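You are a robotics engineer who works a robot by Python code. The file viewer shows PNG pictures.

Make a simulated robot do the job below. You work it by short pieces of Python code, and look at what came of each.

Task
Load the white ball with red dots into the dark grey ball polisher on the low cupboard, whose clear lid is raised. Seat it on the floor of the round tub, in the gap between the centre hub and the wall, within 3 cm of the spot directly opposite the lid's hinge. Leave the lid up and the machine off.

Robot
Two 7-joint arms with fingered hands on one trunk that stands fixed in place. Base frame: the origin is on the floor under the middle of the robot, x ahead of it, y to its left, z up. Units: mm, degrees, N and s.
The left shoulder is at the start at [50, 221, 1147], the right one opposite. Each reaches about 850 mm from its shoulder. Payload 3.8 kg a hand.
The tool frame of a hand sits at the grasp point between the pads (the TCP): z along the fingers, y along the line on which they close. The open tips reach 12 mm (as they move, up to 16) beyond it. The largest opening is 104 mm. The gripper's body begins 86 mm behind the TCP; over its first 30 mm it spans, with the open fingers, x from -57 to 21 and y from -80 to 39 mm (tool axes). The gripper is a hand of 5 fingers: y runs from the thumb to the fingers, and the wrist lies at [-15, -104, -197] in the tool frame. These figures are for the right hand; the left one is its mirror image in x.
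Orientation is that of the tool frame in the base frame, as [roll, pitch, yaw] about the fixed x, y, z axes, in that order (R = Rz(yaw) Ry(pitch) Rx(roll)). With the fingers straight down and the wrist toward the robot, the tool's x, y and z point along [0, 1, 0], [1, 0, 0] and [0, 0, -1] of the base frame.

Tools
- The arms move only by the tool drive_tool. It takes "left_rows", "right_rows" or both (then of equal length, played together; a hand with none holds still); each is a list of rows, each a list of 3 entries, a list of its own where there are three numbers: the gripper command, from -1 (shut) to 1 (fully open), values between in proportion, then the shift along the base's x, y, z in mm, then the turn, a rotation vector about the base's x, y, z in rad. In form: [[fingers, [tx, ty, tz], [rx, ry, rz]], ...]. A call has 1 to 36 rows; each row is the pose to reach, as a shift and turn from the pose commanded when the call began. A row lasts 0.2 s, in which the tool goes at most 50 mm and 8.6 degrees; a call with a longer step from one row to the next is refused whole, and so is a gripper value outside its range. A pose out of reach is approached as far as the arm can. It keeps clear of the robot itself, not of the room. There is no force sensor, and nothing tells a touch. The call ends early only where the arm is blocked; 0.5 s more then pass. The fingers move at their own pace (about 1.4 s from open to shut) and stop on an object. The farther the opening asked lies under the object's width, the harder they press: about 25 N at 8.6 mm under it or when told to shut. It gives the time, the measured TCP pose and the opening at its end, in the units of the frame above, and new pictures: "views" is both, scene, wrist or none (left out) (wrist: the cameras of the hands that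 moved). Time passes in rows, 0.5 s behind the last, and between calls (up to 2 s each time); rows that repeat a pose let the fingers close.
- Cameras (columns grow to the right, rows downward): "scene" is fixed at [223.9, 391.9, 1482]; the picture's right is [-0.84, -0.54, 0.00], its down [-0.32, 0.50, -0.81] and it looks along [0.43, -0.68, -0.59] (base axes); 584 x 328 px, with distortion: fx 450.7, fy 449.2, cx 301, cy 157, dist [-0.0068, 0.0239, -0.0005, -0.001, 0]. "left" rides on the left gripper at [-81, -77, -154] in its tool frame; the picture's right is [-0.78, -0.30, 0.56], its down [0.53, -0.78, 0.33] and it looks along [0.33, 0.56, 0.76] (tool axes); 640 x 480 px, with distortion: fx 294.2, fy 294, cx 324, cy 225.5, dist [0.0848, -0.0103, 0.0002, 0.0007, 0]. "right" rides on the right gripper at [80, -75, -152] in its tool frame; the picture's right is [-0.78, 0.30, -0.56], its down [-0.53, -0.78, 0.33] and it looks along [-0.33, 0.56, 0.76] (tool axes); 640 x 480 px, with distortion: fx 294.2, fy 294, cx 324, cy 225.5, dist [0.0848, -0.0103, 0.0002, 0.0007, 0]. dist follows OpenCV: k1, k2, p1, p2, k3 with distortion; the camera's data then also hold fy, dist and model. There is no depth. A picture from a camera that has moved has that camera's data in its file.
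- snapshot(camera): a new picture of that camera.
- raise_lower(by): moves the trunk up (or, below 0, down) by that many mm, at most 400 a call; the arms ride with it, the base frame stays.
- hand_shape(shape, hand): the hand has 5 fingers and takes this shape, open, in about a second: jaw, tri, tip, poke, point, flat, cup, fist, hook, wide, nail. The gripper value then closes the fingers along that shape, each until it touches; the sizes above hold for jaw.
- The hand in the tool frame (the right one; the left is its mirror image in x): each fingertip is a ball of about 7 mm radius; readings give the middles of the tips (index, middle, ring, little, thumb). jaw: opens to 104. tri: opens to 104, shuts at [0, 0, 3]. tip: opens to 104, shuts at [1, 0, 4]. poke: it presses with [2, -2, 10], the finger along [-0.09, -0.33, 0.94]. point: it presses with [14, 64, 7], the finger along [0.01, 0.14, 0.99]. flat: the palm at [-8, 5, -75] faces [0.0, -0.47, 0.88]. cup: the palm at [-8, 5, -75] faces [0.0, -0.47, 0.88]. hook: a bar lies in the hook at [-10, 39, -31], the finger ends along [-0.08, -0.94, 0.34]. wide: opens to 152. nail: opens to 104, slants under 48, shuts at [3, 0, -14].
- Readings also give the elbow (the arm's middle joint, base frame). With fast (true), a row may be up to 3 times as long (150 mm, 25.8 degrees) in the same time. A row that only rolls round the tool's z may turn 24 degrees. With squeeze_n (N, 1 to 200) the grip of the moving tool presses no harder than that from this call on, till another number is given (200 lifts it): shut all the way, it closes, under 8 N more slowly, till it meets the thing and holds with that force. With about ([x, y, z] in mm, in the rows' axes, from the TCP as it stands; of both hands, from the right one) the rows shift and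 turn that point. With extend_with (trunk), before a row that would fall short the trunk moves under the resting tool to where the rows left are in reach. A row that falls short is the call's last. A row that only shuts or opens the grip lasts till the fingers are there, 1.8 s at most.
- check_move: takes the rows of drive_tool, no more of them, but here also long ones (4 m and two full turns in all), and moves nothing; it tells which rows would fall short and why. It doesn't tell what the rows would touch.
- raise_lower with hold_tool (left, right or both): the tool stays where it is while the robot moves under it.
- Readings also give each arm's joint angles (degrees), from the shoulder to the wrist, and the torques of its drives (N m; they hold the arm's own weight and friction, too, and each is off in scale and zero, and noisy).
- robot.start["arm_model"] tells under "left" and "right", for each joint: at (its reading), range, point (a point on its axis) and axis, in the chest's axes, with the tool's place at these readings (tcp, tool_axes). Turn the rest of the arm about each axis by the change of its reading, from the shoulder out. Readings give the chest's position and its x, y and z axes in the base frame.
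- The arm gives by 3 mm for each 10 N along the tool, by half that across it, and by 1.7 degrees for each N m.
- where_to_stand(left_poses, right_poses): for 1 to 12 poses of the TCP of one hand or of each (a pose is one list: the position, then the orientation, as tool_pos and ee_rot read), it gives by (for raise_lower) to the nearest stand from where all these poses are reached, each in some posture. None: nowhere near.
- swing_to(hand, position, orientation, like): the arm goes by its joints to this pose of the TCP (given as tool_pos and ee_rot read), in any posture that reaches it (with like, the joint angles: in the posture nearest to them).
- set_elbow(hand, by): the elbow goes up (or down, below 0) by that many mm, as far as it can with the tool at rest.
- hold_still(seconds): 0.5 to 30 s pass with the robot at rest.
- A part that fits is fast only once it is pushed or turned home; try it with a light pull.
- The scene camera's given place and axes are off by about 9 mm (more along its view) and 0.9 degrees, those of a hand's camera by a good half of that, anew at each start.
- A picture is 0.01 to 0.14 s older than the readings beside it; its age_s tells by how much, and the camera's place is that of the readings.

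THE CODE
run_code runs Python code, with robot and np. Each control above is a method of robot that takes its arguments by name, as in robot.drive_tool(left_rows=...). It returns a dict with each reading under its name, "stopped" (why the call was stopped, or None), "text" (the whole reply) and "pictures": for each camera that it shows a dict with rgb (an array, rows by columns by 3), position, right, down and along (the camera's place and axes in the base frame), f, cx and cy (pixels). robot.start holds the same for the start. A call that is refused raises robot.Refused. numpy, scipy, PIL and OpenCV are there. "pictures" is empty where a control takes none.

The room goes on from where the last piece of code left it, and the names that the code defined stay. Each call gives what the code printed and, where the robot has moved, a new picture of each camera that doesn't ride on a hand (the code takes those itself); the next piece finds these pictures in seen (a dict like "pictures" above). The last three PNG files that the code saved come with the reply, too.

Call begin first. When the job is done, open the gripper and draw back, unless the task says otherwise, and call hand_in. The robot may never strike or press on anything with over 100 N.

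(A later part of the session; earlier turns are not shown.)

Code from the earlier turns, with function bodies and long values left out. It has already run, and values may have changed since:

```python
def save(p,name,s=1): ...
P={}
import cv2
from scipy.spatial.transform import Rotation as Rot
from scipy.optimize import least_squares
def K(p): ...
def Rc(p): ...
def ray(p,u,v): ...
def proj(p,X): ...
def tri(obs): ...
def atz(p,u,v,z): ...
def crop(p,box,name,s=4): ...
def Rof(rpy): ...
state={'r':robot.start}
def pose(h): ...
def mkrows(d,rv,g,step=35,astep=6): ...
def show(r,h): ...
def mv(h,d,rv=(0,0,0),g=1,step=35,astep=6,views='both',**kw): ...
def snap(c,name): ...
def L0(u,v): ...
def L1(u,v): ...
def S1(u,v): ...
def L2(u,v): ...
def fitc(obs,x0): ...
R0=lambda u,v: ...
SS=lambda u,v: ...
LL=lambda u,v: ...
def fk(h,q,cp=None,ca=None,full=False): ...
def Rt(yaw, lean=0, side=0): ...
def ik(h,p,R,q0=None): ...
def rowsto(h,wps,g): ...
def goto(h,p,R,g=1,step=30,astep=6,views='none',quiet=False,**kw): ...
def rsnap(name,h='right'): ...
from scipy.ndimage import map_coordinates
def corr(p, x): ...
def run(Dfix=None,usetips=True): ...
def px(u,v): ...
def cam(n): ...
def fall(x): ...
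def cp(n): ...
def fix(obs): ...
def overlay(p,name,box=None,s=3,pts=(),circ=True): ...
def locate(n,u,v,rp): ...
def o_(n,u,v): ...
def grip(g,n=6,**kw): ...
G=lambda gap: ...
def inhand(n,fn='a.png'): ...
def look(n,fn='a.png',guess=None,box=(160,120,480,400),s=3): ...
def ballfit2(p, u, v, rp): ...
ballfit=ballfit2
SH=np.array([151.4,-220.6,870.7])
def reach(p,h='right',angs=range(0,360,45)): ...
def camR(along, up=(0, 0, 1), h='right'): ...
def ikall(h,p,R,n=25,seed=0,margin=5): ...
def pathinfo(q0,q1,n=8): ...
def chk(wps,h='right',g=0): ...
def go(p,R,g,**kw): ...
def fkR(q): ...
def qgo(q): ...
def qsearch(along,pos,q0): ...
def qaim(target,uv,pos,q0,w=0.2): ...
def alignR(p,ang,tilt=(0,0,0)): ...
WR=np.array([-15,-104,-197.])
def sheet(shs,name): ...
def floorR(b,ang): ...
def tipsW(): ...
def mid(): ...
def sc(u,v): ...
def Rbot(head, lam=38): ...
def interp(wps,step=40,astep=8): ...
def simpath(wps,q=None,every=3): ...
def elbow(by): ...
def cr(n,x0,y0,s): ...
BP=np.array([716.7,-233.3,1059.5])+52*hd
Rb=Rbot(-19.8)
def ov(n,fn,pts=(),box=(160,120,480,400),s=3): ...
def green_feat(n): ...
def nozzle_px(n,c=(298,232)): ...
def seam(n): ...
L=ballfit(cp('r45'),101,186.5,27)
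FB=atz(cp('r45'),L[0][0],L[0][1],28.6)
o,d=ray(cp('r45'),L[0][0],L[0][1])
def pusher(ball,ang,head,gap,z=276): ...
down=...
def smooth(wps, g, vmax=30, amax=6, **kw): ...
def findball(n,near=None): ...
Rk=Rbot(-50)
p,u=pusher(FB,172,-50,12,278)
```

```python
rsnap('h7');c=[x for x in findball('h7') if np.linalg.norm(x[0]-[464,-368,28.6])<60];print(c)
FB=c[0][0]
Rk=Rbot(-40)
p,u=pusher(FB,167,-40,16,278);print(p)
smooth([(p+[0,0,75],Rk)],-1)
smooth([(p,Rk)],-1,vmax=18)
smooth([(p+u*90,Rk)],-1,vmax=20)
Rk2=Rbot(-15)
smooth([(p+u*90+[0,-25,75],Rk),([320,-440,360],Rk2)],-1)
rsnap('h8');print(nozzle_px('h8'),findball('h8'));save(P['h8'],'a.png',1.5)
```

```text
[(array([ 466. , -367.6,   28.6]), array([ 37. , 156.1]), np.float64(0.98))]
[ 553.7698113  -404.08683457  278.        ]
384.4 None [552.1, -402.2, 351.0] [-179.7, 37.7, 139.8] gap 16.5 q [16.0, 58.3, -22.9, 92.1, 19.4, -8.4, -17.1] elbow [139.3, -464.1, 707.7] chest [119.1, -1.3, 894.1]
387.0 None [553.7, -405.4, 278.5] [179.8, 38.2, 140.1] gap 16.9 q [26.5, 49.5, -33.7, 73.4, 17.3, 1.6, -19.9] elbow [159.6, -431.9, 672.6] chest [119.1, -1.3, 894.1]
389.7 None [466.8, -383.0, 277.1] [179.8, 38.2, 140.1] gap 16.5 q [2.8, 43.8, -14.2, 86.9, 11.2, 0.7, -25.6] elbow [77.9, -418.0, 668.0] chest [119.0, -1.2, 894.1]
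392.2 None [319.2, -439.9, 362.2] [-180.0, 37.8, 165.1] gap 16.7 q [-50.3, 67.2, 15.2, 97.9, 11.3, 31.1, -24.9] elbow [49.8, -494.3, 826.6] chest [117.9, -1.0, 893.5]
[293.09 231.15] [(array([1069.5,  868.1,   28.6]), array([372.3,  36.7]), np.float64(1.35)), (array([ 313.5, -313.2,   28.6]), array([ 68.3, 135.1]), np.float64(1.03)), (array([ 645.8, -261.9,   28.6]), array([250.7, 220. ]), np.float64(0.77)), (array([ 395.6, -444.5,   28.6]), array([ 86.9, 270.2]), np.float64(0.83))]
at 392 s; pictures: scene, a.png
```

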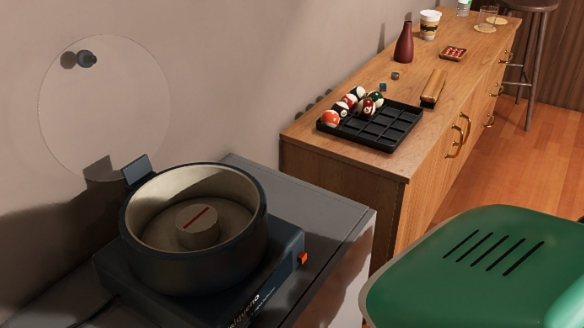

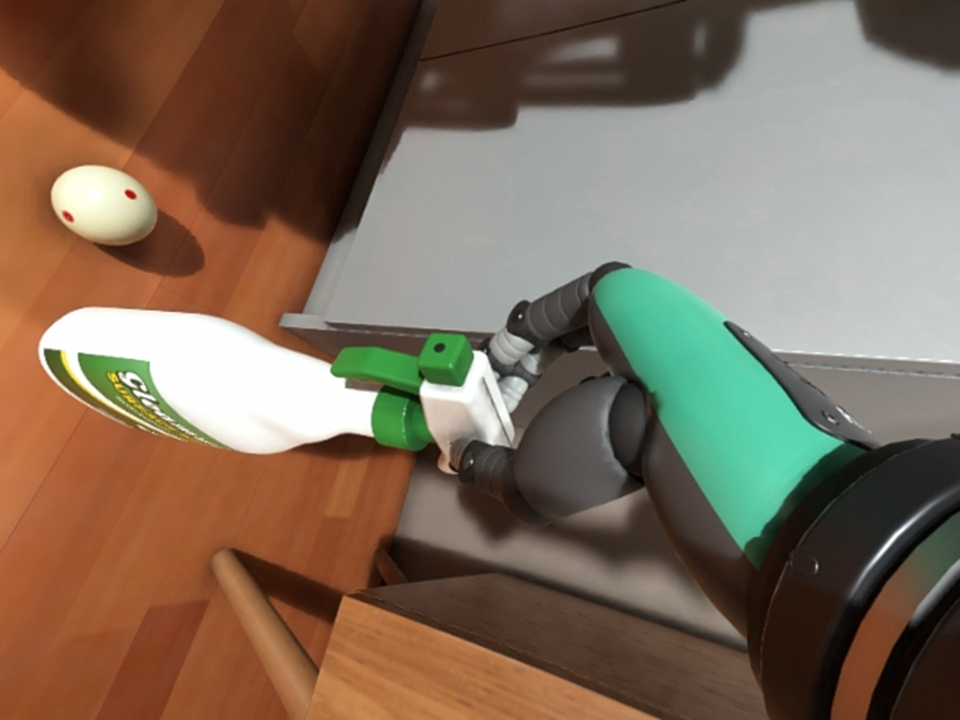

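```python
smooth([([450,-450,360],Rbot(-40)),([685,-460,365],Rbot(-50))],-1,vmax=26)
smooth([([735,-465,600],Rbot(-50))],-1)
smooth([([735,-462,850],Rbot(-42)),([695,-450,1082],Rbot(-31))],-1)
rsnap('h9');print(nozzle_px('h9'));save(P['h9'],'a.png',1.5)
snap('scene','scene15');crop(P['scene15'],(220,40,400,230),'b.png',5)
```

```text
396.3 None [685.1, -459.8, 363.5] [-179.7, 37.8, 130.1] gap 16.6 q [57.5, 52.9, -52.5, 63.7, 45.1, -9.9, -29.2] elbow [257.9, -440.9, 707.3] chest [119.6, -0.5, 890.9]
399.9 None [734.5, -465.3, 601.5] [-179.9, 38.4, 129.9] gap 17.0 q [73.0, 67.5, -45.4, 85.2, 59.9, -37.8, -34.9] elbow [255.9, -480.9, 790.5] chest [119.7, -0.5, 890.9]
404.3 None [696.9, -450.9, 1081.7] [179.6, 37.7, 148.6] gap 17.0 q [147.6, 40.4, -41.4, 38.4, 68.4, -98.5, -74.3] elbow [353.3, -397.2, 993.9] chest [119.8, -0.6, 890.7]
[295.   233.12]
at 404 s; pictures: scene, a.png, b.png
```

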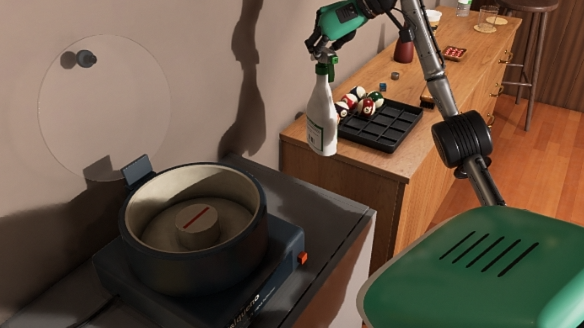

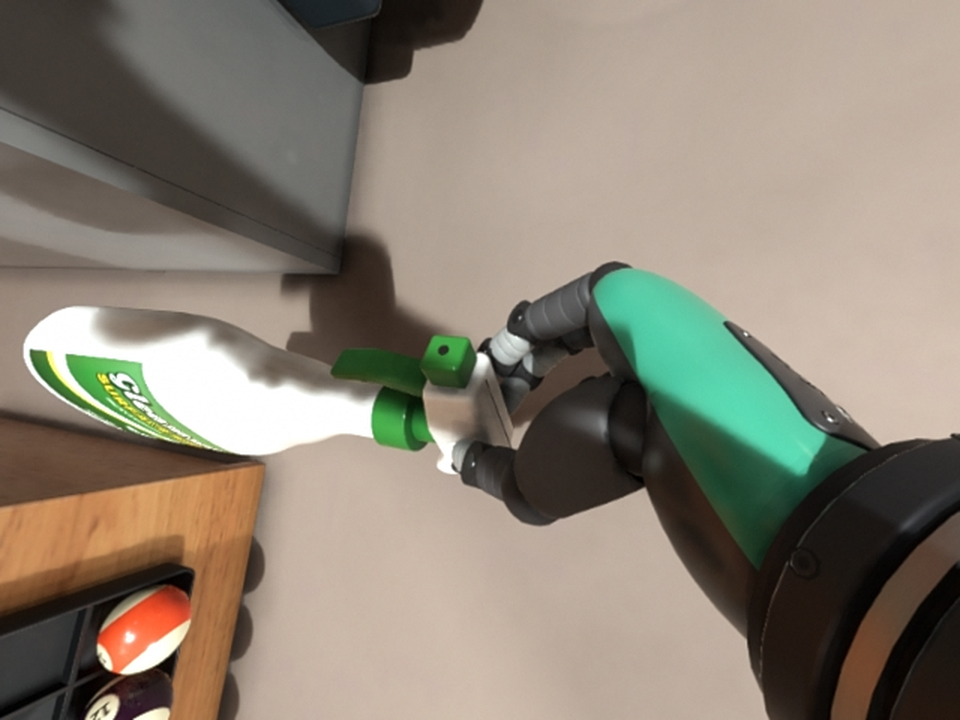

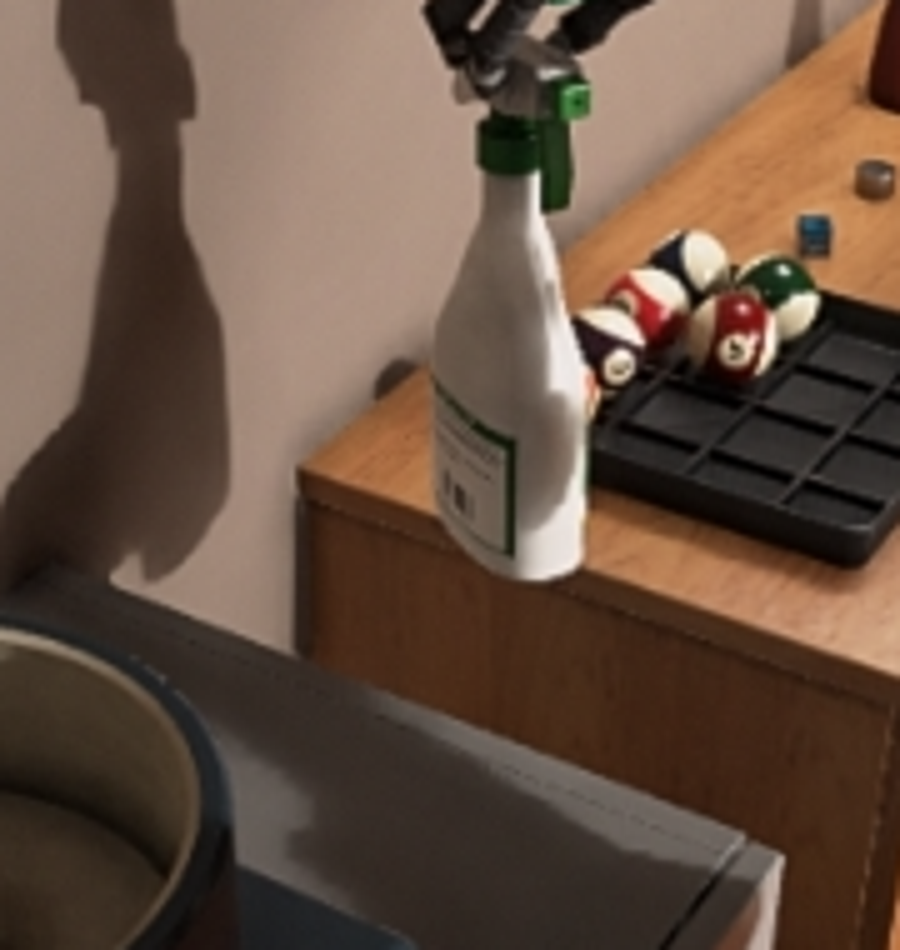

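```python
smooth([([752,-290,1080],Rbot(-22)),(BP+[2,-1,14],Rb)],-1,vmax=20)
r=robot.hold_still(seconds=2);state['r']=r;print(r['right_joint torques'])
for i in range(9):
    r=robot.drive_tool(right_rows=[[-1,[0,0,-1.5],[0,0,0]],[-1,[0,0,-3],[0,0,0]]],views='none');state['r']=r
    print(r['right_tool_pos'],r['right_joint torques'])
    if r['right_joint torques'][5]<1.05 or r['right_tool_pos'][2]<1057.5: break
rsnap('h10');print(nozzle_px('h10'));save(P['h10'],'a.png',1.5)
snap('scene','scene16');crop(P['scene16'],(190,30,330,200),'b.png',6)
```

```text
408.3 None [768.3, -251.6, 1071.3] [179.9, 38.3, 160.1] gap 17.0 q [142.4, 22.5, -40.4, 38.2, 68.8, -91.3, -68.1] elbow [399.7, -315.0, 998.8] chest [117.9, 0.2, 892.1]
[21.05, -0.69, 4.99, 5.47, 0.39, 1.99, -0.06]
[767.1, -252.6, 1067.0] [21.35, -0.51, 5.54, 5.46, 0.42, 1.92, -0.05]
[766.5, -252.0, 1065.6] [20.5, -0.37, 5.58, 4.78, 0.33, 2.09, -0.1]
[768.2, -251.3, 1063.4] [21.3, -1.06, 5.39, 4.86, 0.27, 1.82, -0.1]
[765.7, -250.5, 1060.5] [18.13, -0.53, 4.65, 3.89, 0.15, 1.45, -0.02]
[764.5, -250.6, 1060.8] [14.59, -0.27, 3.55, 3.02, -0.02, 0.85, 0.04]
[296.21 233.33]
at 414 s; pictures: scene, a.png, b.png
```

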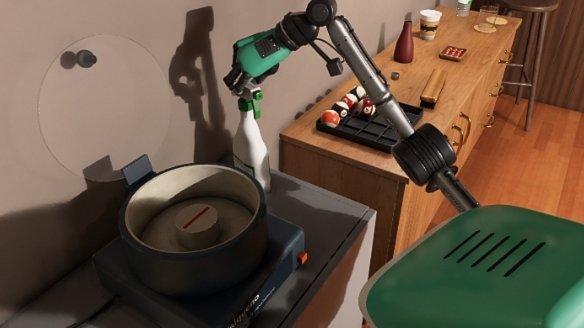

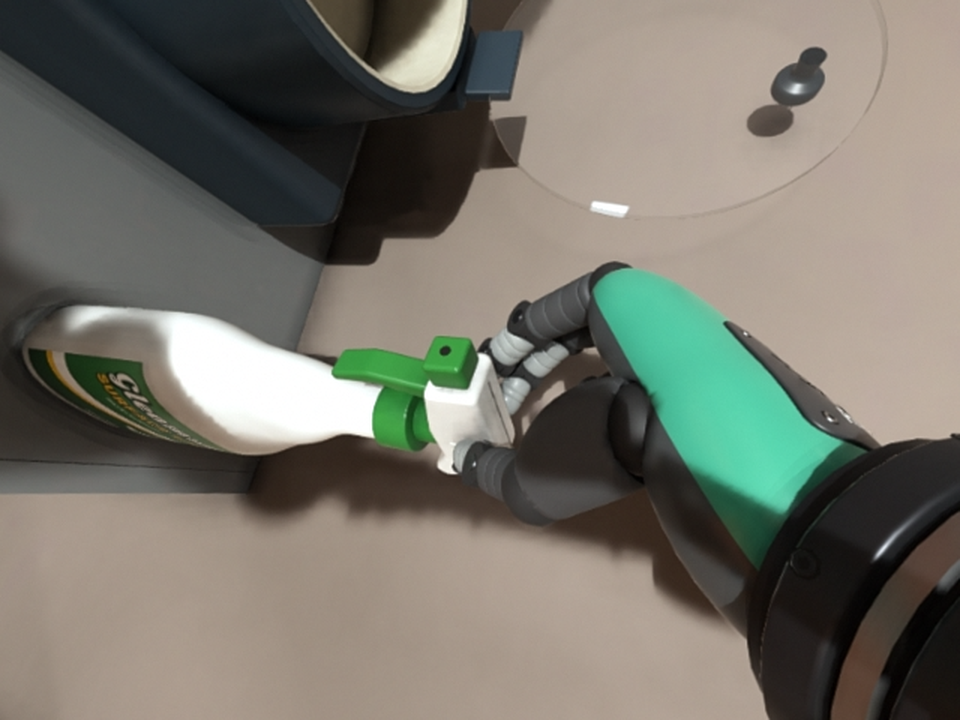

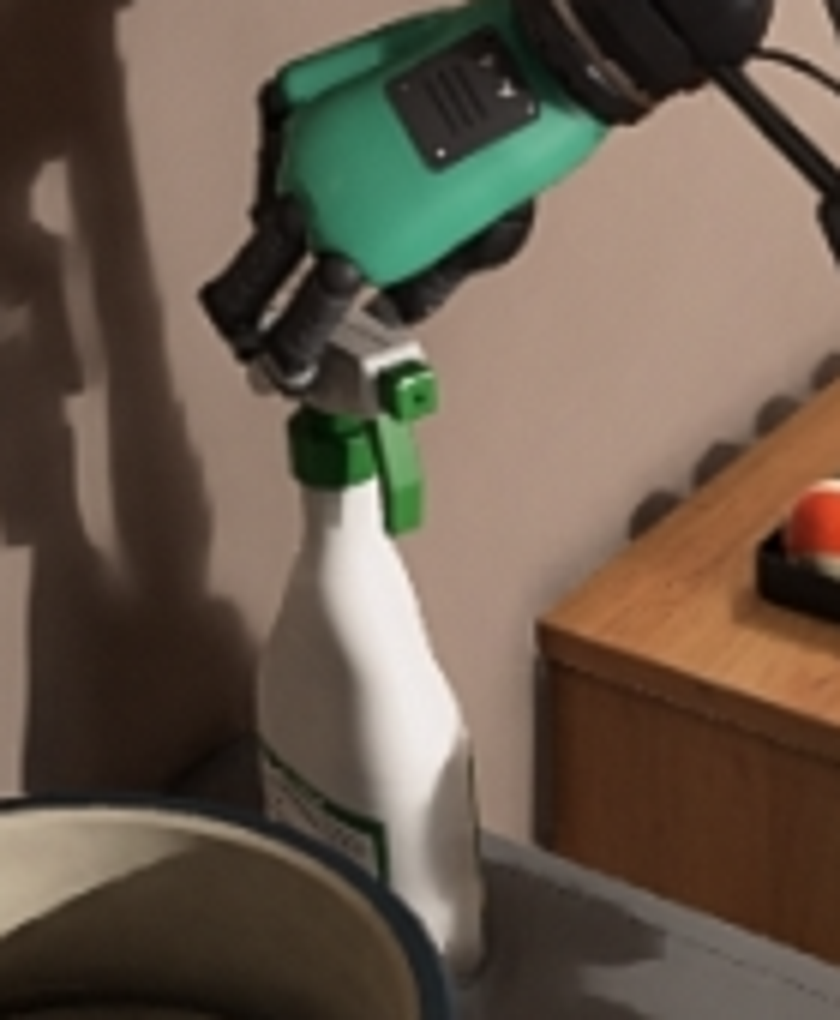

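```python
r=robot.drive_tool(right_rows=[[G(x),[0,0,0],[0,0,0]] for x in [18,22,26,30,36,44,54,66,66]],views='none');state['r']=r
robot.hold_still(seconds=1.5)
smooth([(BP-Rb.apply([0,0,60]),Rb),([680,-330,1115],Rbot(-22))],G(66),vmax=18)
rsnap('h11');save(P['h11'],'a.png',1.5)
snap('scene','scene17');crop(P['scene17'],(190,30,330,200),'b.png',6)
```

```text
422.5 None [681.5, -328.4, 1115.3] [-180.0, 37.9, 158.2] gap 65.8 q [145.8, 34.7, -38.8, 50.2, 73.4, -103.0, -64.2] elbow [369.2, -373.9, 999.7] chest [118.1, 0.9, 892.6]
at 422 s; pictures: scene, a.png, b.png
```

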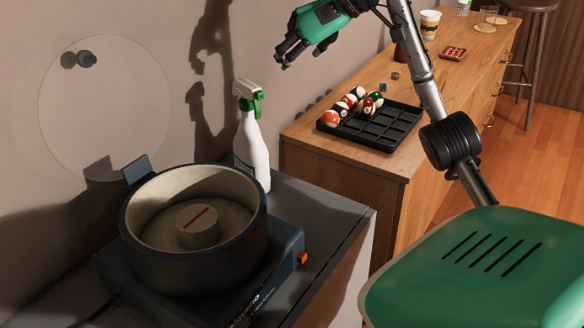

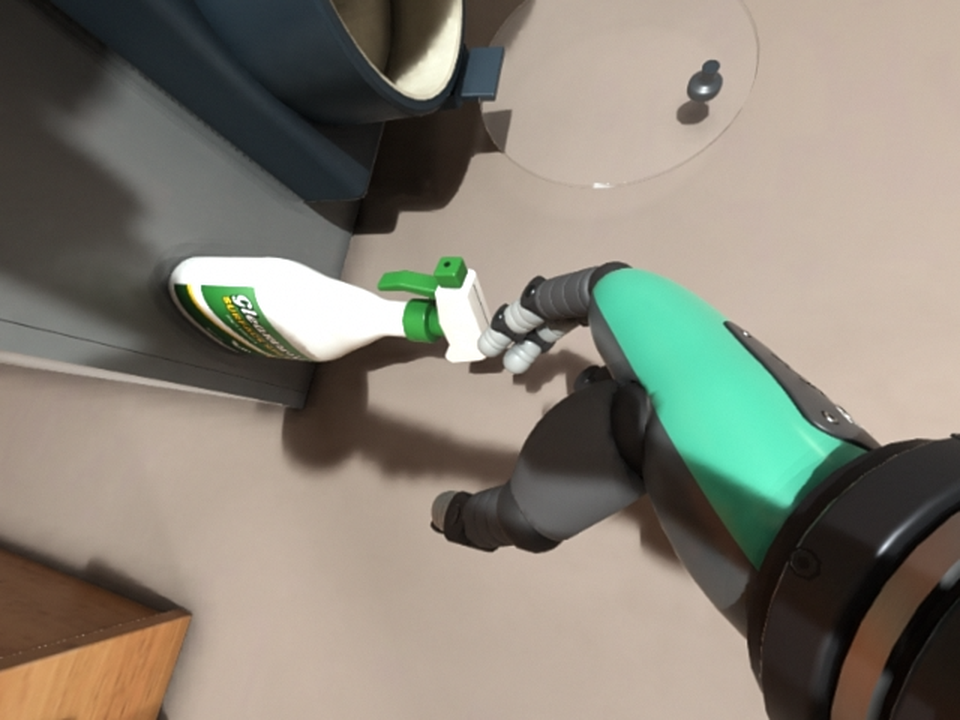

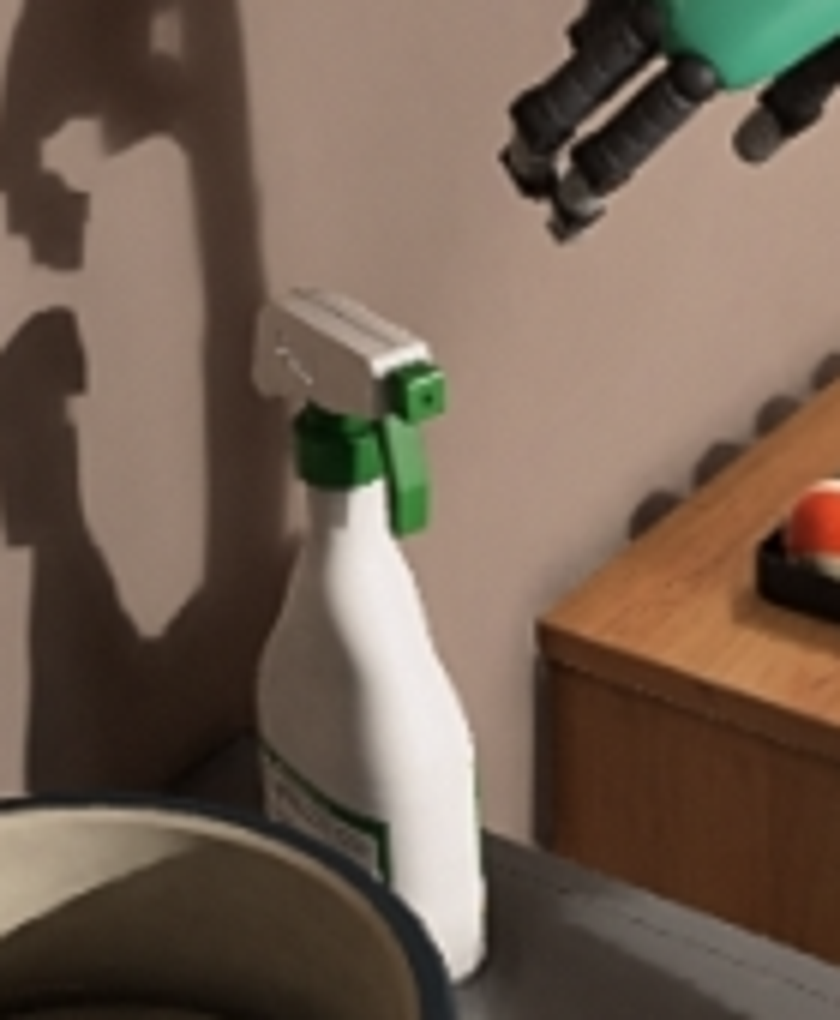

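```python
smooth([([695,-450,1075],Rbot(-31)),([735,-462,850],Rbot(-42)),([735,-465,600],Rbot(-50))],G(66),vmax=36)
smooth([([680,-460,365],Rbot(-50)),([450,-450,340],Rbot(-45))],G(66),vmax=36)
r=robot.hand_shape(shape='jaw',hand='right');state['r']=r
def aimR(Pt,c,az):
    # wrist->c along shoulder->Pt ; az: azimuth (deg) of the tool's y axis
    d=np.array(Pt)-SH;d=d/np.linalg.norm(d);a=np.array(c)-WR;a=a/np.linalg.norm(a)
    R1=Rot.align_vectors([d],[a])[0]
    def f(t):
        y=(Rot.from_rotvec(d*t)*R1).apply([0,1,0]);return abs((np.degrees(np.arctan2(y[1],y[0]))-az+180)%360-180)
    ts=np.radians(np.arange(0,360,0.25));t=ts[np.argmin([f(t) for t in ts])]
    return Rot.from_rotvec(d*t)*R1
Rp=aimR([350,-305,28],[-2.5,48,4],10)
smooth([([330,-330,130],Rp)],G(80))
rsnap('f0');print(findball('f0'));save(P['f0'],'a.png',1.5);print(tipsW().round())
```

```text
426.8 None [733.0, -464.9, 600.0] [179.8, 37.8, 129.8] gap 65.8 q [72.4, 67.4, -45.1, 84.9, 60.7, -37.7, -35.6] elbow [250.8, -483.2, 787.1] chest [118.3, 0.8, 892.1]
430.6 None [452.0, -449.8, 339.6] [-179.6, 38.2, 135.2] gap 65.8 q [-12.3, 52.0, 0.7, 97.0, 12.9, -1.4, -17.2] elbow [51.2, -453.6, 720.1] chest [118.7, 0.2, 892.3]
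434.7 None [327.6, -329.2, 128.8] [-154.0, 12.0, 105.9] gap 79.7 q [11.7, 13.9, -5.2, 67.0, 1.1, -34.3, -7.0] elbow [88.8, -289.2, 594.9] chest [118.6, 0.2, 892.3]
[(array([ 309.3, -325. ,   28.6]), array([241. , 264.1]), np.float64(0.67)), (array([  913.1, -1384.9,    28.6]), array([631.9, 362.5]), np.float64(0.71))]
[[ 366. -317.  104.]
 [ 371. -333.  108.]
 [ 376. -348.  114.]
 [ 386. -357.  129.]
 [ 284. -338.  147.]]
at 435 s; pictures: scene, a.png
```

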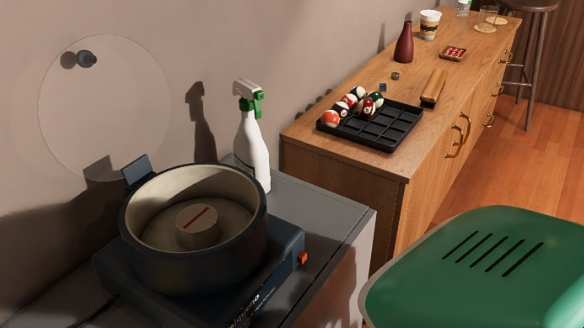

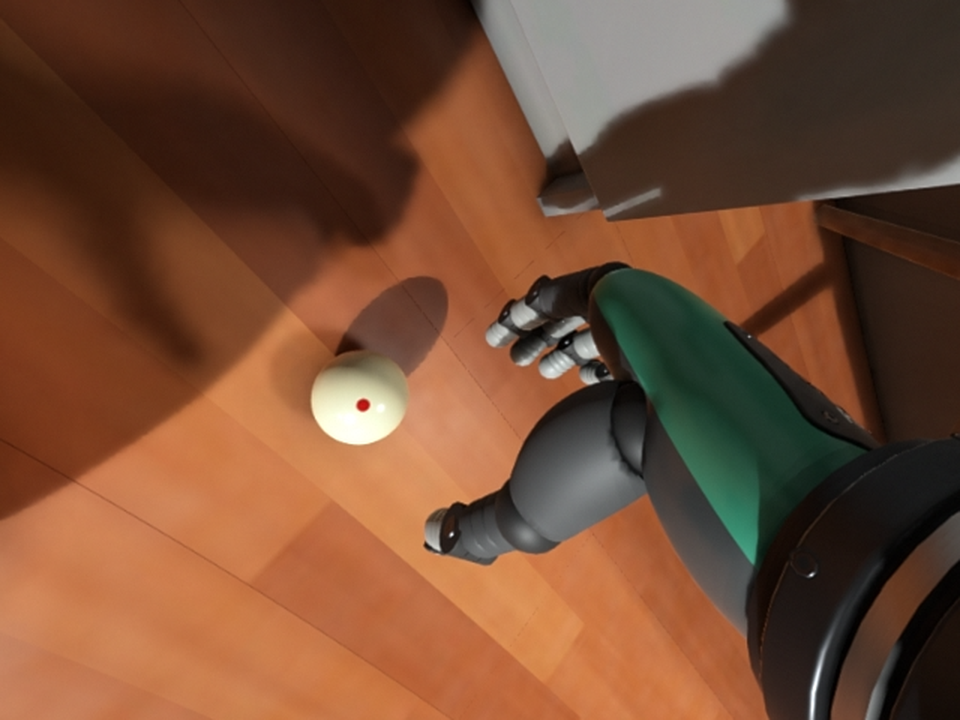

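```python
def ballfit3(p,u,v,rp):
    im=cv2.GaussianBlur(np.asarray(p['rgb']).astype(float),(0,0),0.7)
    g=(im[...,1]+5)/(im[...,0]+5)
    for it,(lo,hi) in enumerate([(0.6,1.4),(0.85,1.15)]):
        pts=[]
        for a in np.linspace(0,2*np.pi,140,endpoint=False):
            rr=np.arange(rp*lo,rp*hi,0.25)
            s=map_coordinates(g,[v+rr*np.sin(a),u+rr*np.cos(a)],order=1)
            d=s[:-8]-s[8:];i=np.argmax(d)
            if d[i]>0.05: pts.append((u+rr[i+4]*np.cos(a),v+rr[i+4]*np.sin(a)))
        D=np.array([ray(p,*q)[1] for q in pts])
        rng=np.random.default_rng(0);best=None
        for k in range(500):
            i=rng.choice(len(D),3,replace=False);n=np.cross(D[i[1]]-D[i[0]],D[i[2]]-D[i[0]])
            if np.linalg.norm(n)<1e-9: continue
            n/=np.linalg.norm(n);n*=np.sign(n@D[0]);an=np.arccos(np.clip(D@n,-1,1));a0=an[i[0]]
            if not 0.7*rp<a0*p['f']<1.2*rp: continue
            inl=abs(an-a0)*p['f']<0.6
            if best is None or inl.sum()>best[0].sum(): best=(inl,n,a0)
        inl,n,a0=best;uv=proj(p,p['position']+100*n)[0]
        s=least_squares(lambda x:(np.arccos(np.clip(D[inl]@ray(p,x[0],x[1])[1],-1,1))-x[2])*p['f'],[uv[0],uv[1],a0])
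        u,v=s.x[:2];rp=np.median(np.linalg.norm(np.array(pts)[inl]-[u,v],axis=1))
    return s.x,inl.sum(),len(pts)
cnt=[0]
def fl(guess,fn=None,box=(160,120,480,400),s=3):
    cnt[0]+=1;n=f'f{cnt[0]}';n='r'+n;rsnap(n);p=cp(n);tp,tR=pose('right');g=np.array(guess,float)
    uv=proj(p,g)[0];rp=294*28.6/np.dot(g-p['position'],p['along'])
    try:
        b,k,m=ballfit3(p,uv[0],uv[1],rp)
    except Exception as e:
        print('no fit',e);save(P[n],fn or 'x.png',1.5);return None
    o,d=ray(p,b[0],b[1]);X=o+d*28.6/np.sin(b[2]);Xf=atz(p,b[0],b[1],28.6)
    print(n,'by size',X.round(1),'tool',tR.inv().apply(X-tp).round(1),'| on floor',Xf.round(1),'tool',tR.inv().apply(Xf-tp).round(1),'inl',k,m,'px',b[:2].round(1))
    if fn: overlay(p,fn,box,s,[(X,28.6)]+[(tp+tR.apply(t),7) for t in np.array(state['r']['right_fingertips'])],circ=False)
    return Xf if k>35 else None
FB=fl([309,-325,28.6])
dirn=np.array([238,-325,28.6])-FB;az=np.degrees(np.arctan2(-dirn[1],-dirn[0]));u=dirn/np.linalg.norm(dirn);print(az,np.linalg.norm(dirn))
cV=np.array([-2.5,48.5,4])
P0=FB-u*(33+10);Rp=aimR(P0,cV,az)
smooth([(P0-Rp.apply(cV)+[0,0,45],Rp)],G(80),vmax=20)
smooth([(P0-Rp.apply(cV),Rp)],G(80),vmax=12);print(tipsW().round())
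FB=fl(FB,'a.png')
```

```text
rf1 by size [ 295.6 -324.9   29.1] tool [33.4 14.9 98.2] | on floor [ 295.6 -325.1   28.6] tool [33.3 15.1 98.7] inl 111 140 px [240.5 264. ]
-0.09429691891077512 57.58608399882777
436.2 None [296.4, -322.8, 98.8] [-154.4, 10.8, 95.0] gap 79.7 q [13.5, 12.0, -5.6, 57.3, -3.9, -28.3, 7.0] elbow [94.3, -280.5, 591.2] chest [118.8, 0.1, 892.0]
438.0 None [296.4, -322.7, 51.2] [-154.7, 11.2, 94.9] gap 79.7 q [29.0, 7.8, -3.1, 26.3, -14.3, -12.6, 11.6] elbow [173.1, -260.8, 583.2] chest [118.8, 0.3, 892.0]
[[ 337. -318.   27.]
 [ 338. -334.   30.]
 [ 341. -350.   36.]
 [ 348. -361.   52.]
 [ 252. -323.   68.]]
rf2 by size [ 295.9 -325.5   28. ] tool [ 1.8  9.3 21.4] | on floor [ 295.8 -325.1   28.6] tool [ 2.1  9.  20.8] inl 103 138 px [308.7 268.9]
at 438 s; pictures: scene, a.png
```

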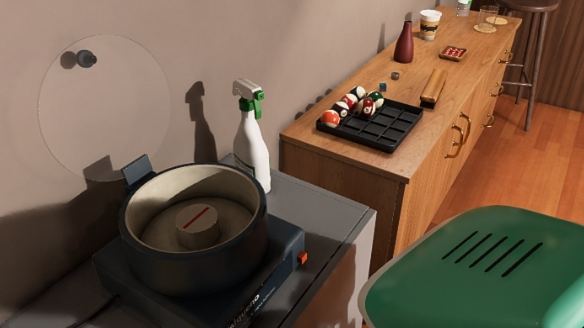

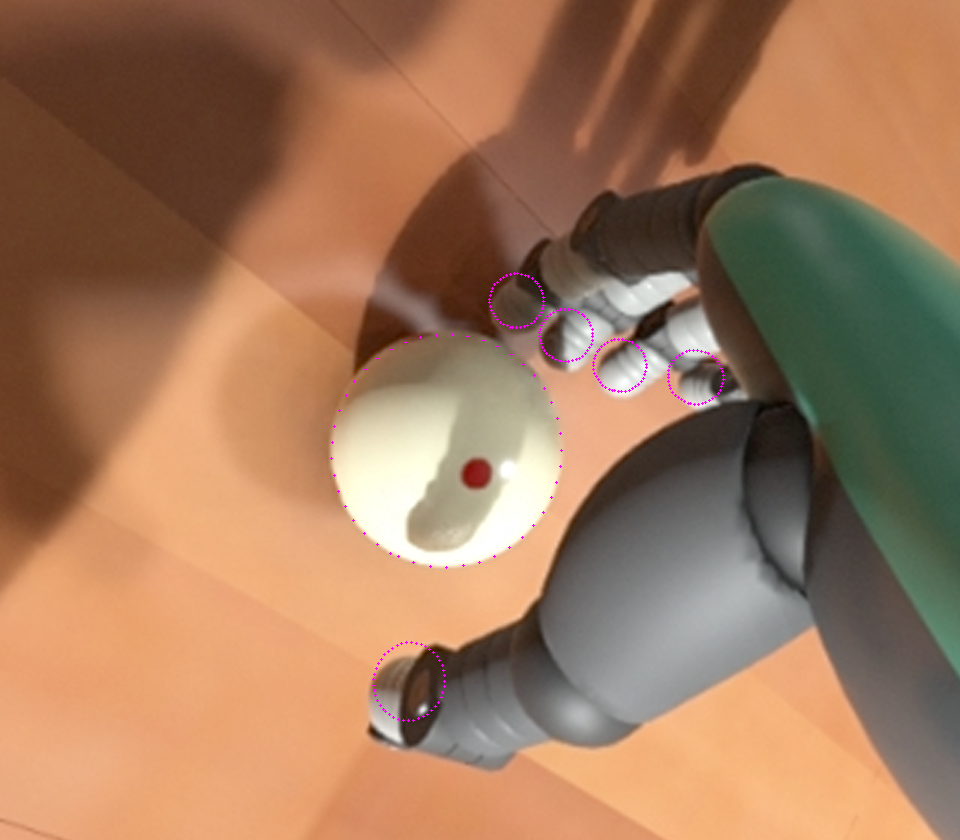

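```python
tp,tR=pose('right');print('cam end',tp+u*42+tR.apply([80,-75,-152]))
smooth([(tp+u*42+[0,0,-2],tR)],G(80),vmax=6)
robot.hold_still(seconds=2.5)
FB=fl(FB+u*50,'a.png')
```

```text
cam end [ 242.04775551 -211.88746637  201.90606392]
440.5 None [254.2, -323.4, 49.6] [-154.6, 11.2, 94.9] gap 79.8 q [21.6, 7.8, -1.5, 32.7, -16.2, -11.8, 12.9] elbow [135.0, -258.7, 582.9] chest [118.8, 0.3, 892.0]
rf3 by size [ 255.1 -325.5   31.3] tool [ 1.5  8.6 16.3] | on floor [ 255.4 -327.3   28.6] tool [ 0.2 10.  18.9] inl 92 137 px [314.3 268.6]
at 443 s; pictures: scene, a.png
```

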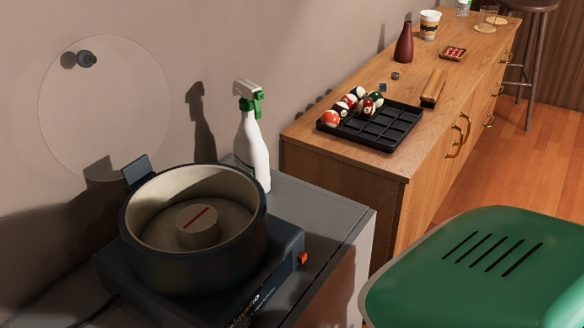

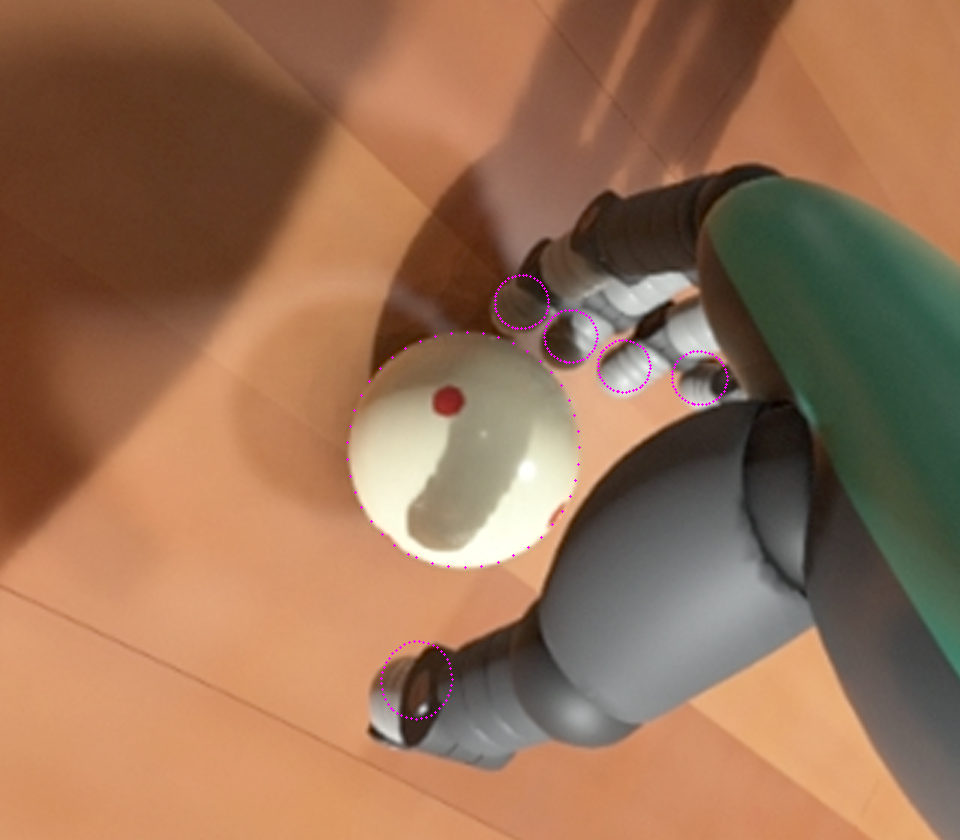

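```python
ps=[];Rs=[]
for n,p in P.items():
    if 'tool' in p and n[0] in 'rh' and not n.startswith('l'):
        tp,tR=p['tool'];u_,_,vt=np.linalg.svd(Rc(p));ps.append(tR.inv().apply(p['position']-tp));Rs.append((tR.inv()*Rot.from_matrix(u_@vt)).as_rotvec())
camP=np.median(ps,0);camRt=Rot.from_rotvec(np.median(Rs,0));print(camP,np.std(ps,0),camRt.as_matrix().T.round(3))
def rsnap(name,h='right'):
    r=robot.snapshot(camera=h);p=r['pictures'][h];P[name]=p
    u_,_,vt=np.linalg.svd(Rc(p));tR=Rot.from_matrix(u_@vt)*camRt.inv();p['tool']=(p['position']-tR.apply(camP),tR);return p
def hold(s):
    r=robot.hold_still(seconds=s);state['r']=r;return r
def fl(guess,fn=None,box=(160,120,480,400),s=3):
    cnt[0]+=1;n=f'rf{cnt[0]}';rsnap(n);p=cp(n);tp,tR=P[n]['tool'];g=np.array(guess,float)
    uv=proj(p,g)[0];rp=294*28.6/np.dot(g-p['position'],p['along'])
    try:
        b,k,m=ballfit3(p,uv[0],uv[1],rp)
    except Exception as e:
        print('no fit',e);save(P[n],fn or 'x.png',1.5);return None
    o,d=ray(p,b[0],b[1]);X=o+d*28.6/np.sin(b[2]);Xf=atz(p,b[0],b[1],28.6)
    state['bt']=tR.inv().apply(X-tp);state['btf']=tR.inv().apply(Xf-tp);state['bw']=X
    print(n,'by size',X.round(1),'tool',state['bt'].round(1),'| on floor',Xf.round(1),'tool',state['btf'].round(1),'inl',k,m,'px',b[:2].round(1))
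    if fn: overlay(p,fn,box,s,[(X,28.6)]+[(tp+tR.apply(t),7) for t in np.array(state['r']['right_fingertips'])],circ=False)
    return Xf if k>35 else None
tp,tR=pose('right')
smooth([(tp+[6,0,50],tR)],G(80),vmax=15)
dirn=np.array([220,-290,28.6])-FB;az=np.degrees(np.arctan2(-dirn[1],-dirn[0]));D_=np.linalg.norm(dirn);u=dirn/D_;print(az,D_)
P0=FB-u*(33+10);Rp=aimR(P0,cV,az)
smooth([(P0-Rp.apply(cV)+[0,0,50],Rp)],G(80),vmax=20)
smooth([(P0-Rp.apply(cV),Rp)],G(80),vmax=12);print(tipsW().round())
FB=fl(FB,'a.png')
```

```text
[  79.59511507  -75.81567642 -153.02127652] [1.06102811 0.85522553 0.90307109] [[-0.776  0.297 -0.557]
 [-0.535 -0.777  0.332]
 [-0.334  0.556  0.761]]
444.7 None [260.9, -322.0, 99.9] [-154.6, 11.2, 94.9] gap 79.8 q [7.8, 12.1, -4.9, 61.3, -6.4, -26.7, 9.4] elbow [67.0, -280.4, 598.6] chest [118.8, 0.2, 892.0]
-46.45550372048248 51.41183382224311
447.6 None [257.1, -326.4, 101.7] [-155.9, 3.2, 44.9] gap 79.8 q [6.7, 12.9, -1.8, 62.3, -2.2, -32.0, 54.0] elbow [62.6, -286.6, 599.1] chest [118.4, 0.4, 891.8]
449.5 None [258.6, -325.3, 52.3] [-155.5, 3.0, 45.2] gap 79.8 q [21.7, 10.5, -2.8, 33.6, -4.6, -18.2, 53.8] elbow [136.0, -276.3, 583.7] chest [118.4, 0.4, 891.8]
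[[ 291. -351.   29.]
 [ 279. -363.   30.]
 [ 268. -376.   34.]
 [ 263. -389.   47.]
 [ 227. -293.   69.]]
rf4 by size [ 258.  -325.    32.5] tool [ 0.2  7.6 18.8] | on floor [ 256.8 -326.5   28.6] tool [-1.5  9.4 22.4] inl 91 130 px [311.8 271.2]
at 450 s; pictures: scene, a.png
```

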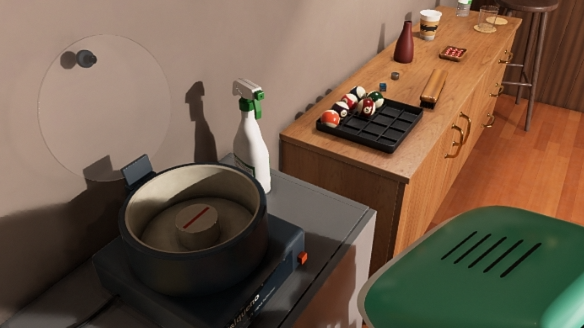

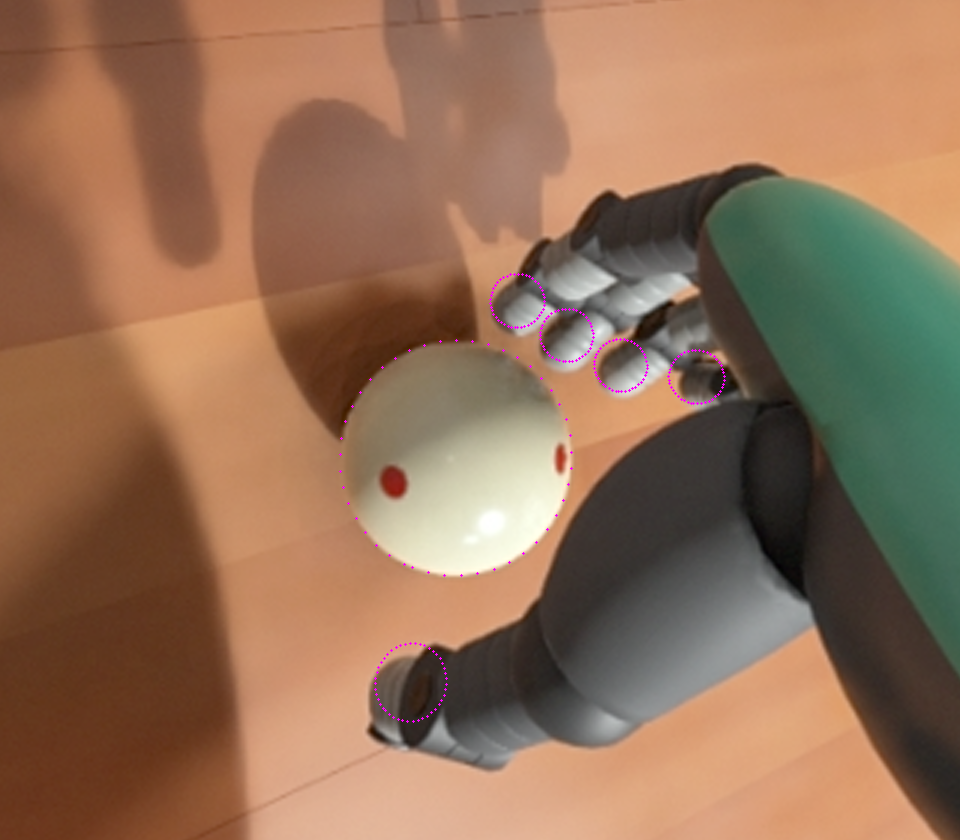

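```python
FB=np.array([256.5,-326.5,28.6])
dirn=np.array([222,-291,28.6])-FB;D_=np.linalg.norm(dirn);u=dirn/D_
P1=FB+u*(D_-33-6);P1[2]=26;Rp1=aimR(P1,cV,az)
tp1=P1-Rp1.apply(cV);print('wrist',tp1+Rp1.apply(WR),'cam',tp1+Rp1.apply(camP))
smooth([(tp1,Rp1)],G(80),vmax=5)
hold(2.5)
FB=fl(FB+u*D_,'a.png',box=(120,120,520,480),s=2)
```

```text
wrist [ 220.32492437 -289.93928878  275.27530552] cam [ 288.35109178 -228.08742049  218.49936919]
452.5 None [221.2, -286.8, 53.1] [-152.5, 3.0, 45.3] gap 79.8 q [15.3, 7.9, -2.5, 40.6, -6.0, -21.0, 54.7] elbow [103.4, -256.4, 582.0] chest [118.2, 0.5, 891.8]
rf5 by size [ 220.1 -287.6   31. ] tool [-0.9  8.2 19.5] | on floor [ 219.3 -288.4   28.6] tool [-2.   9.3 21.7] inl 93 131 px [312.7 271.5]
at 455 s; pictures: scene, a.png
```

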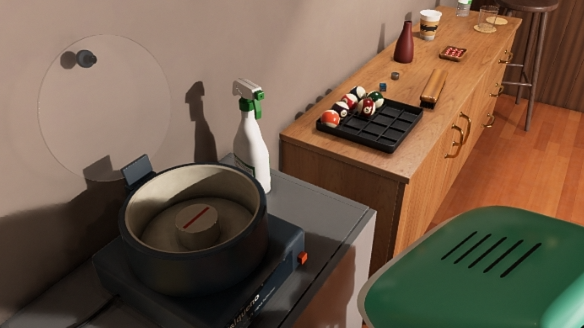

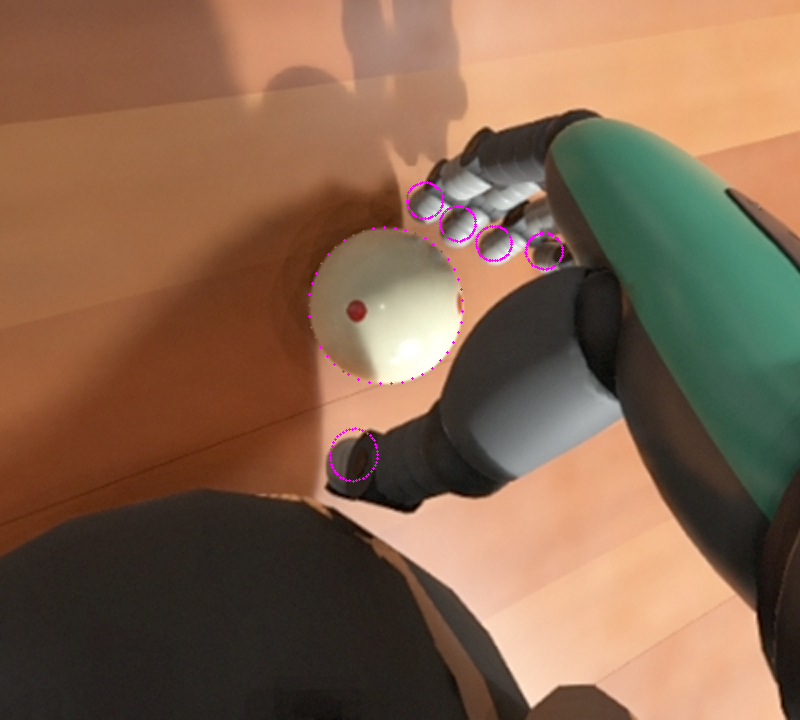

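```python
print(state['r']['trunk travel left (down, up)'])
try:
    r=robot.raise_lower(by=-4);state['r']=r;print(r['stopped'],r['chest position'],r['trunk travel left (down, up)'],r['right_tool_pos'])
except Exception as e: print(e)
SH=fk('right',state['r']['right_joint angles'],full=True)[2][1];print(SH,np.linalg.norm(FB-SH))
CG=np.array([-3.0,0,1.5]);Rg=aimR(FB,CG,-52);pg=FB-Rg.apply(CG);print(pg,Rg.as_euler('xyz',degrees=True),'cam',pg+Rg.apply(camP),'wrist',pg+Rg.apply(WR))
print(chk([(pg+[0,0,15],Rg),(pg,Rg)],g=G(72)))
```

```text
[-2.0, 454.0]
None [119.5, 1.0, 889.5] [0.0, 456.0] [221.1, -286.6, 49.4]
[ 153.66633181 -220.00396941  869.3113238 ] 846.0377248501535
[ 222.01543488 -286.89619386   29.86428181] [-158.76678782    2.53185273   38.91104108] cam [ 280.1576304  -220.36449942  196.27320265] wrist [ 201.88601172 -270.25380324  251.60249944]
True
at 456 s; pictures: scene
```

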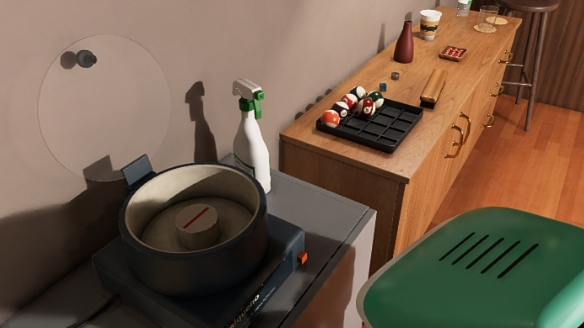

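```python
smooth([(pg+[0,0,14],Rg)],G(76),vmax=6);fl(FB)
smooth([(pg,Rg)],G(70),vmax=4);hold(1);print(tipsW().round(1),state['r']['right_joint torques'])
FB2=fl(FB,'a.png')
```

```text
458.2 None [221.1, -288.2, 44.6] [-158.8, 2.7, 38.5] gap 76.2 q [17.5, 13.2, -24.1, 37.3, -27.9, -21.4, 103.9] elbow [113.7, -276.3, 582.9] chest [118.8, -0.6, 890.4]
rf6 by size [ 219.  -287.3   31.4] tool [-1.5  2.7 14.3] | on floor [ 218.  -288.4   28.6] tool [-2.8  4.  16.8] inl 86 123 px [314.9 276.9]
460.9 None [225.3, -286.5, 30.1] [-158.8, 2.5, 39.1] gap 71.4 q [27.1, 8.0, -22.9, 17.1, -49.6, -13.1, 122.9] elbow [158.9, -253.0, 576.3] chest [118.9, -0.5, 890.4]
[[ 252.4 -311.6   11.2]
 [ 239.1 -322.5   11.5]
 [ 228.9 -335.3   15.6]
 [ 219.6 -349.9   28.2]
 [ 199.2 -254.6   42.9]] [0.74, 2.77, 0.52, 0.34, -0.2, -0.28, 0.05]
rf7 by size [ 219.1 -287.8   26.7] tool [-6.1 -1.   2.3] | on floor [ 219.8 -286.9   28.6] tool [-5.2 -1.9  0.5] inl 66 104 px [327.7 281.4]
at 462 s; pictures: scene, a.png
```

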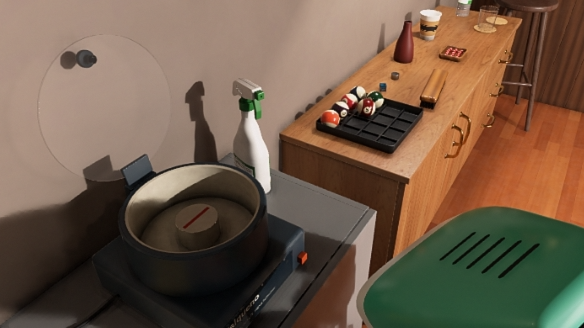

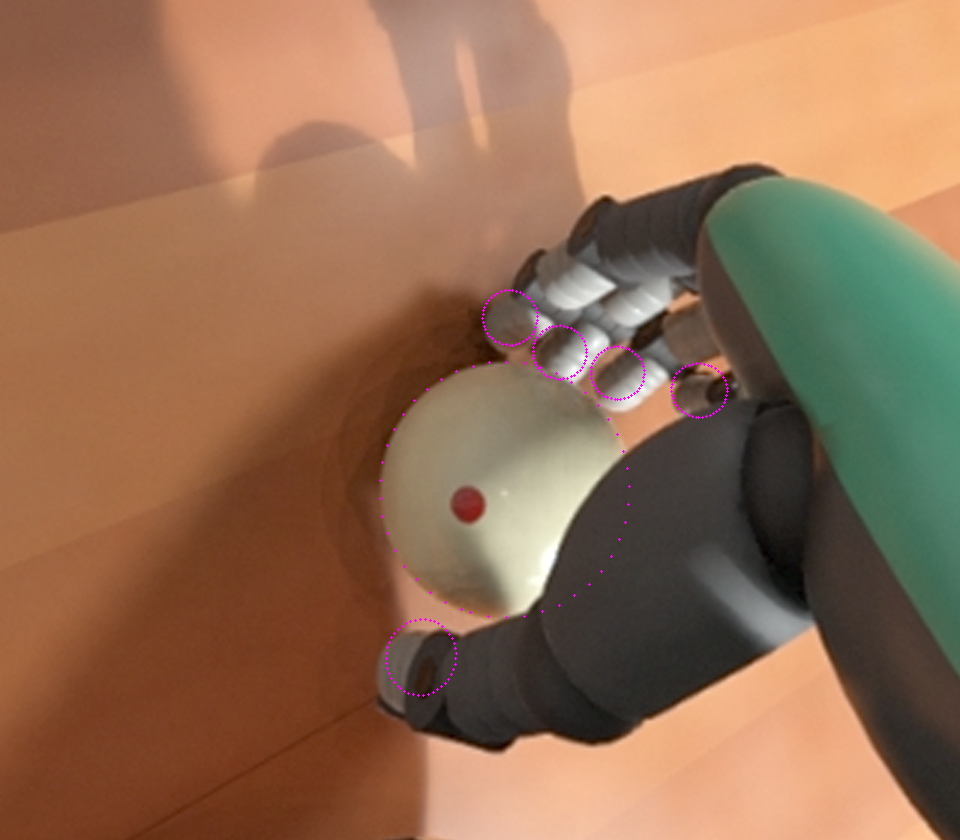

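```python
def trim(want,g,FBg,n=4,tol=0.7):
    for i in range(n):
        fl(FBg);b=0.7*state['btf']+0.3*state['bt'];e=b-np.array(want)
        if np.linalg.norm(e)<tol: break
        tR=pose('right')[1];d=tR.apply(e)*0.8
        r=robot.drive_tool(right_rows=[[g,list(map(float,d*k)),[0,0,0]] for k in (0.5,1,1)],views='none');state['r']=r
        print('   moved',d.round(1),r['stopped'],r['right_tool_pos'],r['right_joint angles'][3]);hold(0.5)
    return b
b=trim([-2.3,0,2.0],G(70),FB,n=5)
fl(FB,'a.png');print(state['r']['right_fingertips'])
```

```text
rf8 by size [ 219.1 -287.6   27.1] tool [-6.  -1.2  1.9] | on floor [ 219.7 -287.    28.6] tool [-5.3 -2.   0.5] inl 70 105 px [327.8 281.5]
   moved [-2.6 -0.8  1.4] None [222.3, -287.8, 30.7] 19.5
rf9 by size [ 219.4 -287.6   30.1] tool [-2.9 -1.1  2.1] | on floor [ 218.8 -288.2   28.6] tool [-3.6 -0.4  3.5] inl 65 112 px [324.1 279.1]
   moved [-1.2  0.  -0.6] None [221.7, -287.7, 30.0] 19.1
rf10 by size [ 219.6 -287.6   30.1] tool [-1.6 -1.  -0.4] | on floor [ 219.  -288.2   28.6] tool [-2.3 -0.3  1. ] inl 72 113 px [324.8 277.4]
   moved [0.2 0.1 1.2] None [220.2, -287.0, 32.5] 22.4
rf11 by size [ 219.9 -288.3   27.1] tool [-2.7  1.2  4.3] | on floor [ 220.4 -287.7   28.6] tool [-2.   0.5  3. ] inl 69 119 px [323.1 276.8]
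   moved [ 0.1 -0.1 -1.2] None [221.6, -285.5, 31.4] 19.7
rf12 by size [ 219.3 -287.    30.3] tool [-1.9 -0.8  0.2] | on floor [ 218.7 -287.7   28.6] tool [-2.7 -0.   1.8] inl 71 110 px [324.7 277.6]
   moved [-0.1 -0.1  0.6] None [221.6, -288.6, 31.2] 20.3
rf13 by size [ 218.9 -286.7   30.5] tool [-2.6 -1.6  1.4] | on floor [ 218.2 -287.5   28.6] tool [-3.5 -0.7  3.1] inl 68 117 px [324.2 279.4]
[[6.4, 41.1, 4.0], [-10.8, 41.4, 4.4], [-26.9, 43.4, -0.1], [-43.9, 44.2, -13.1], [-0.3, -42.8, 2.9]]
at 468 s; pictures: scene, a.png
```

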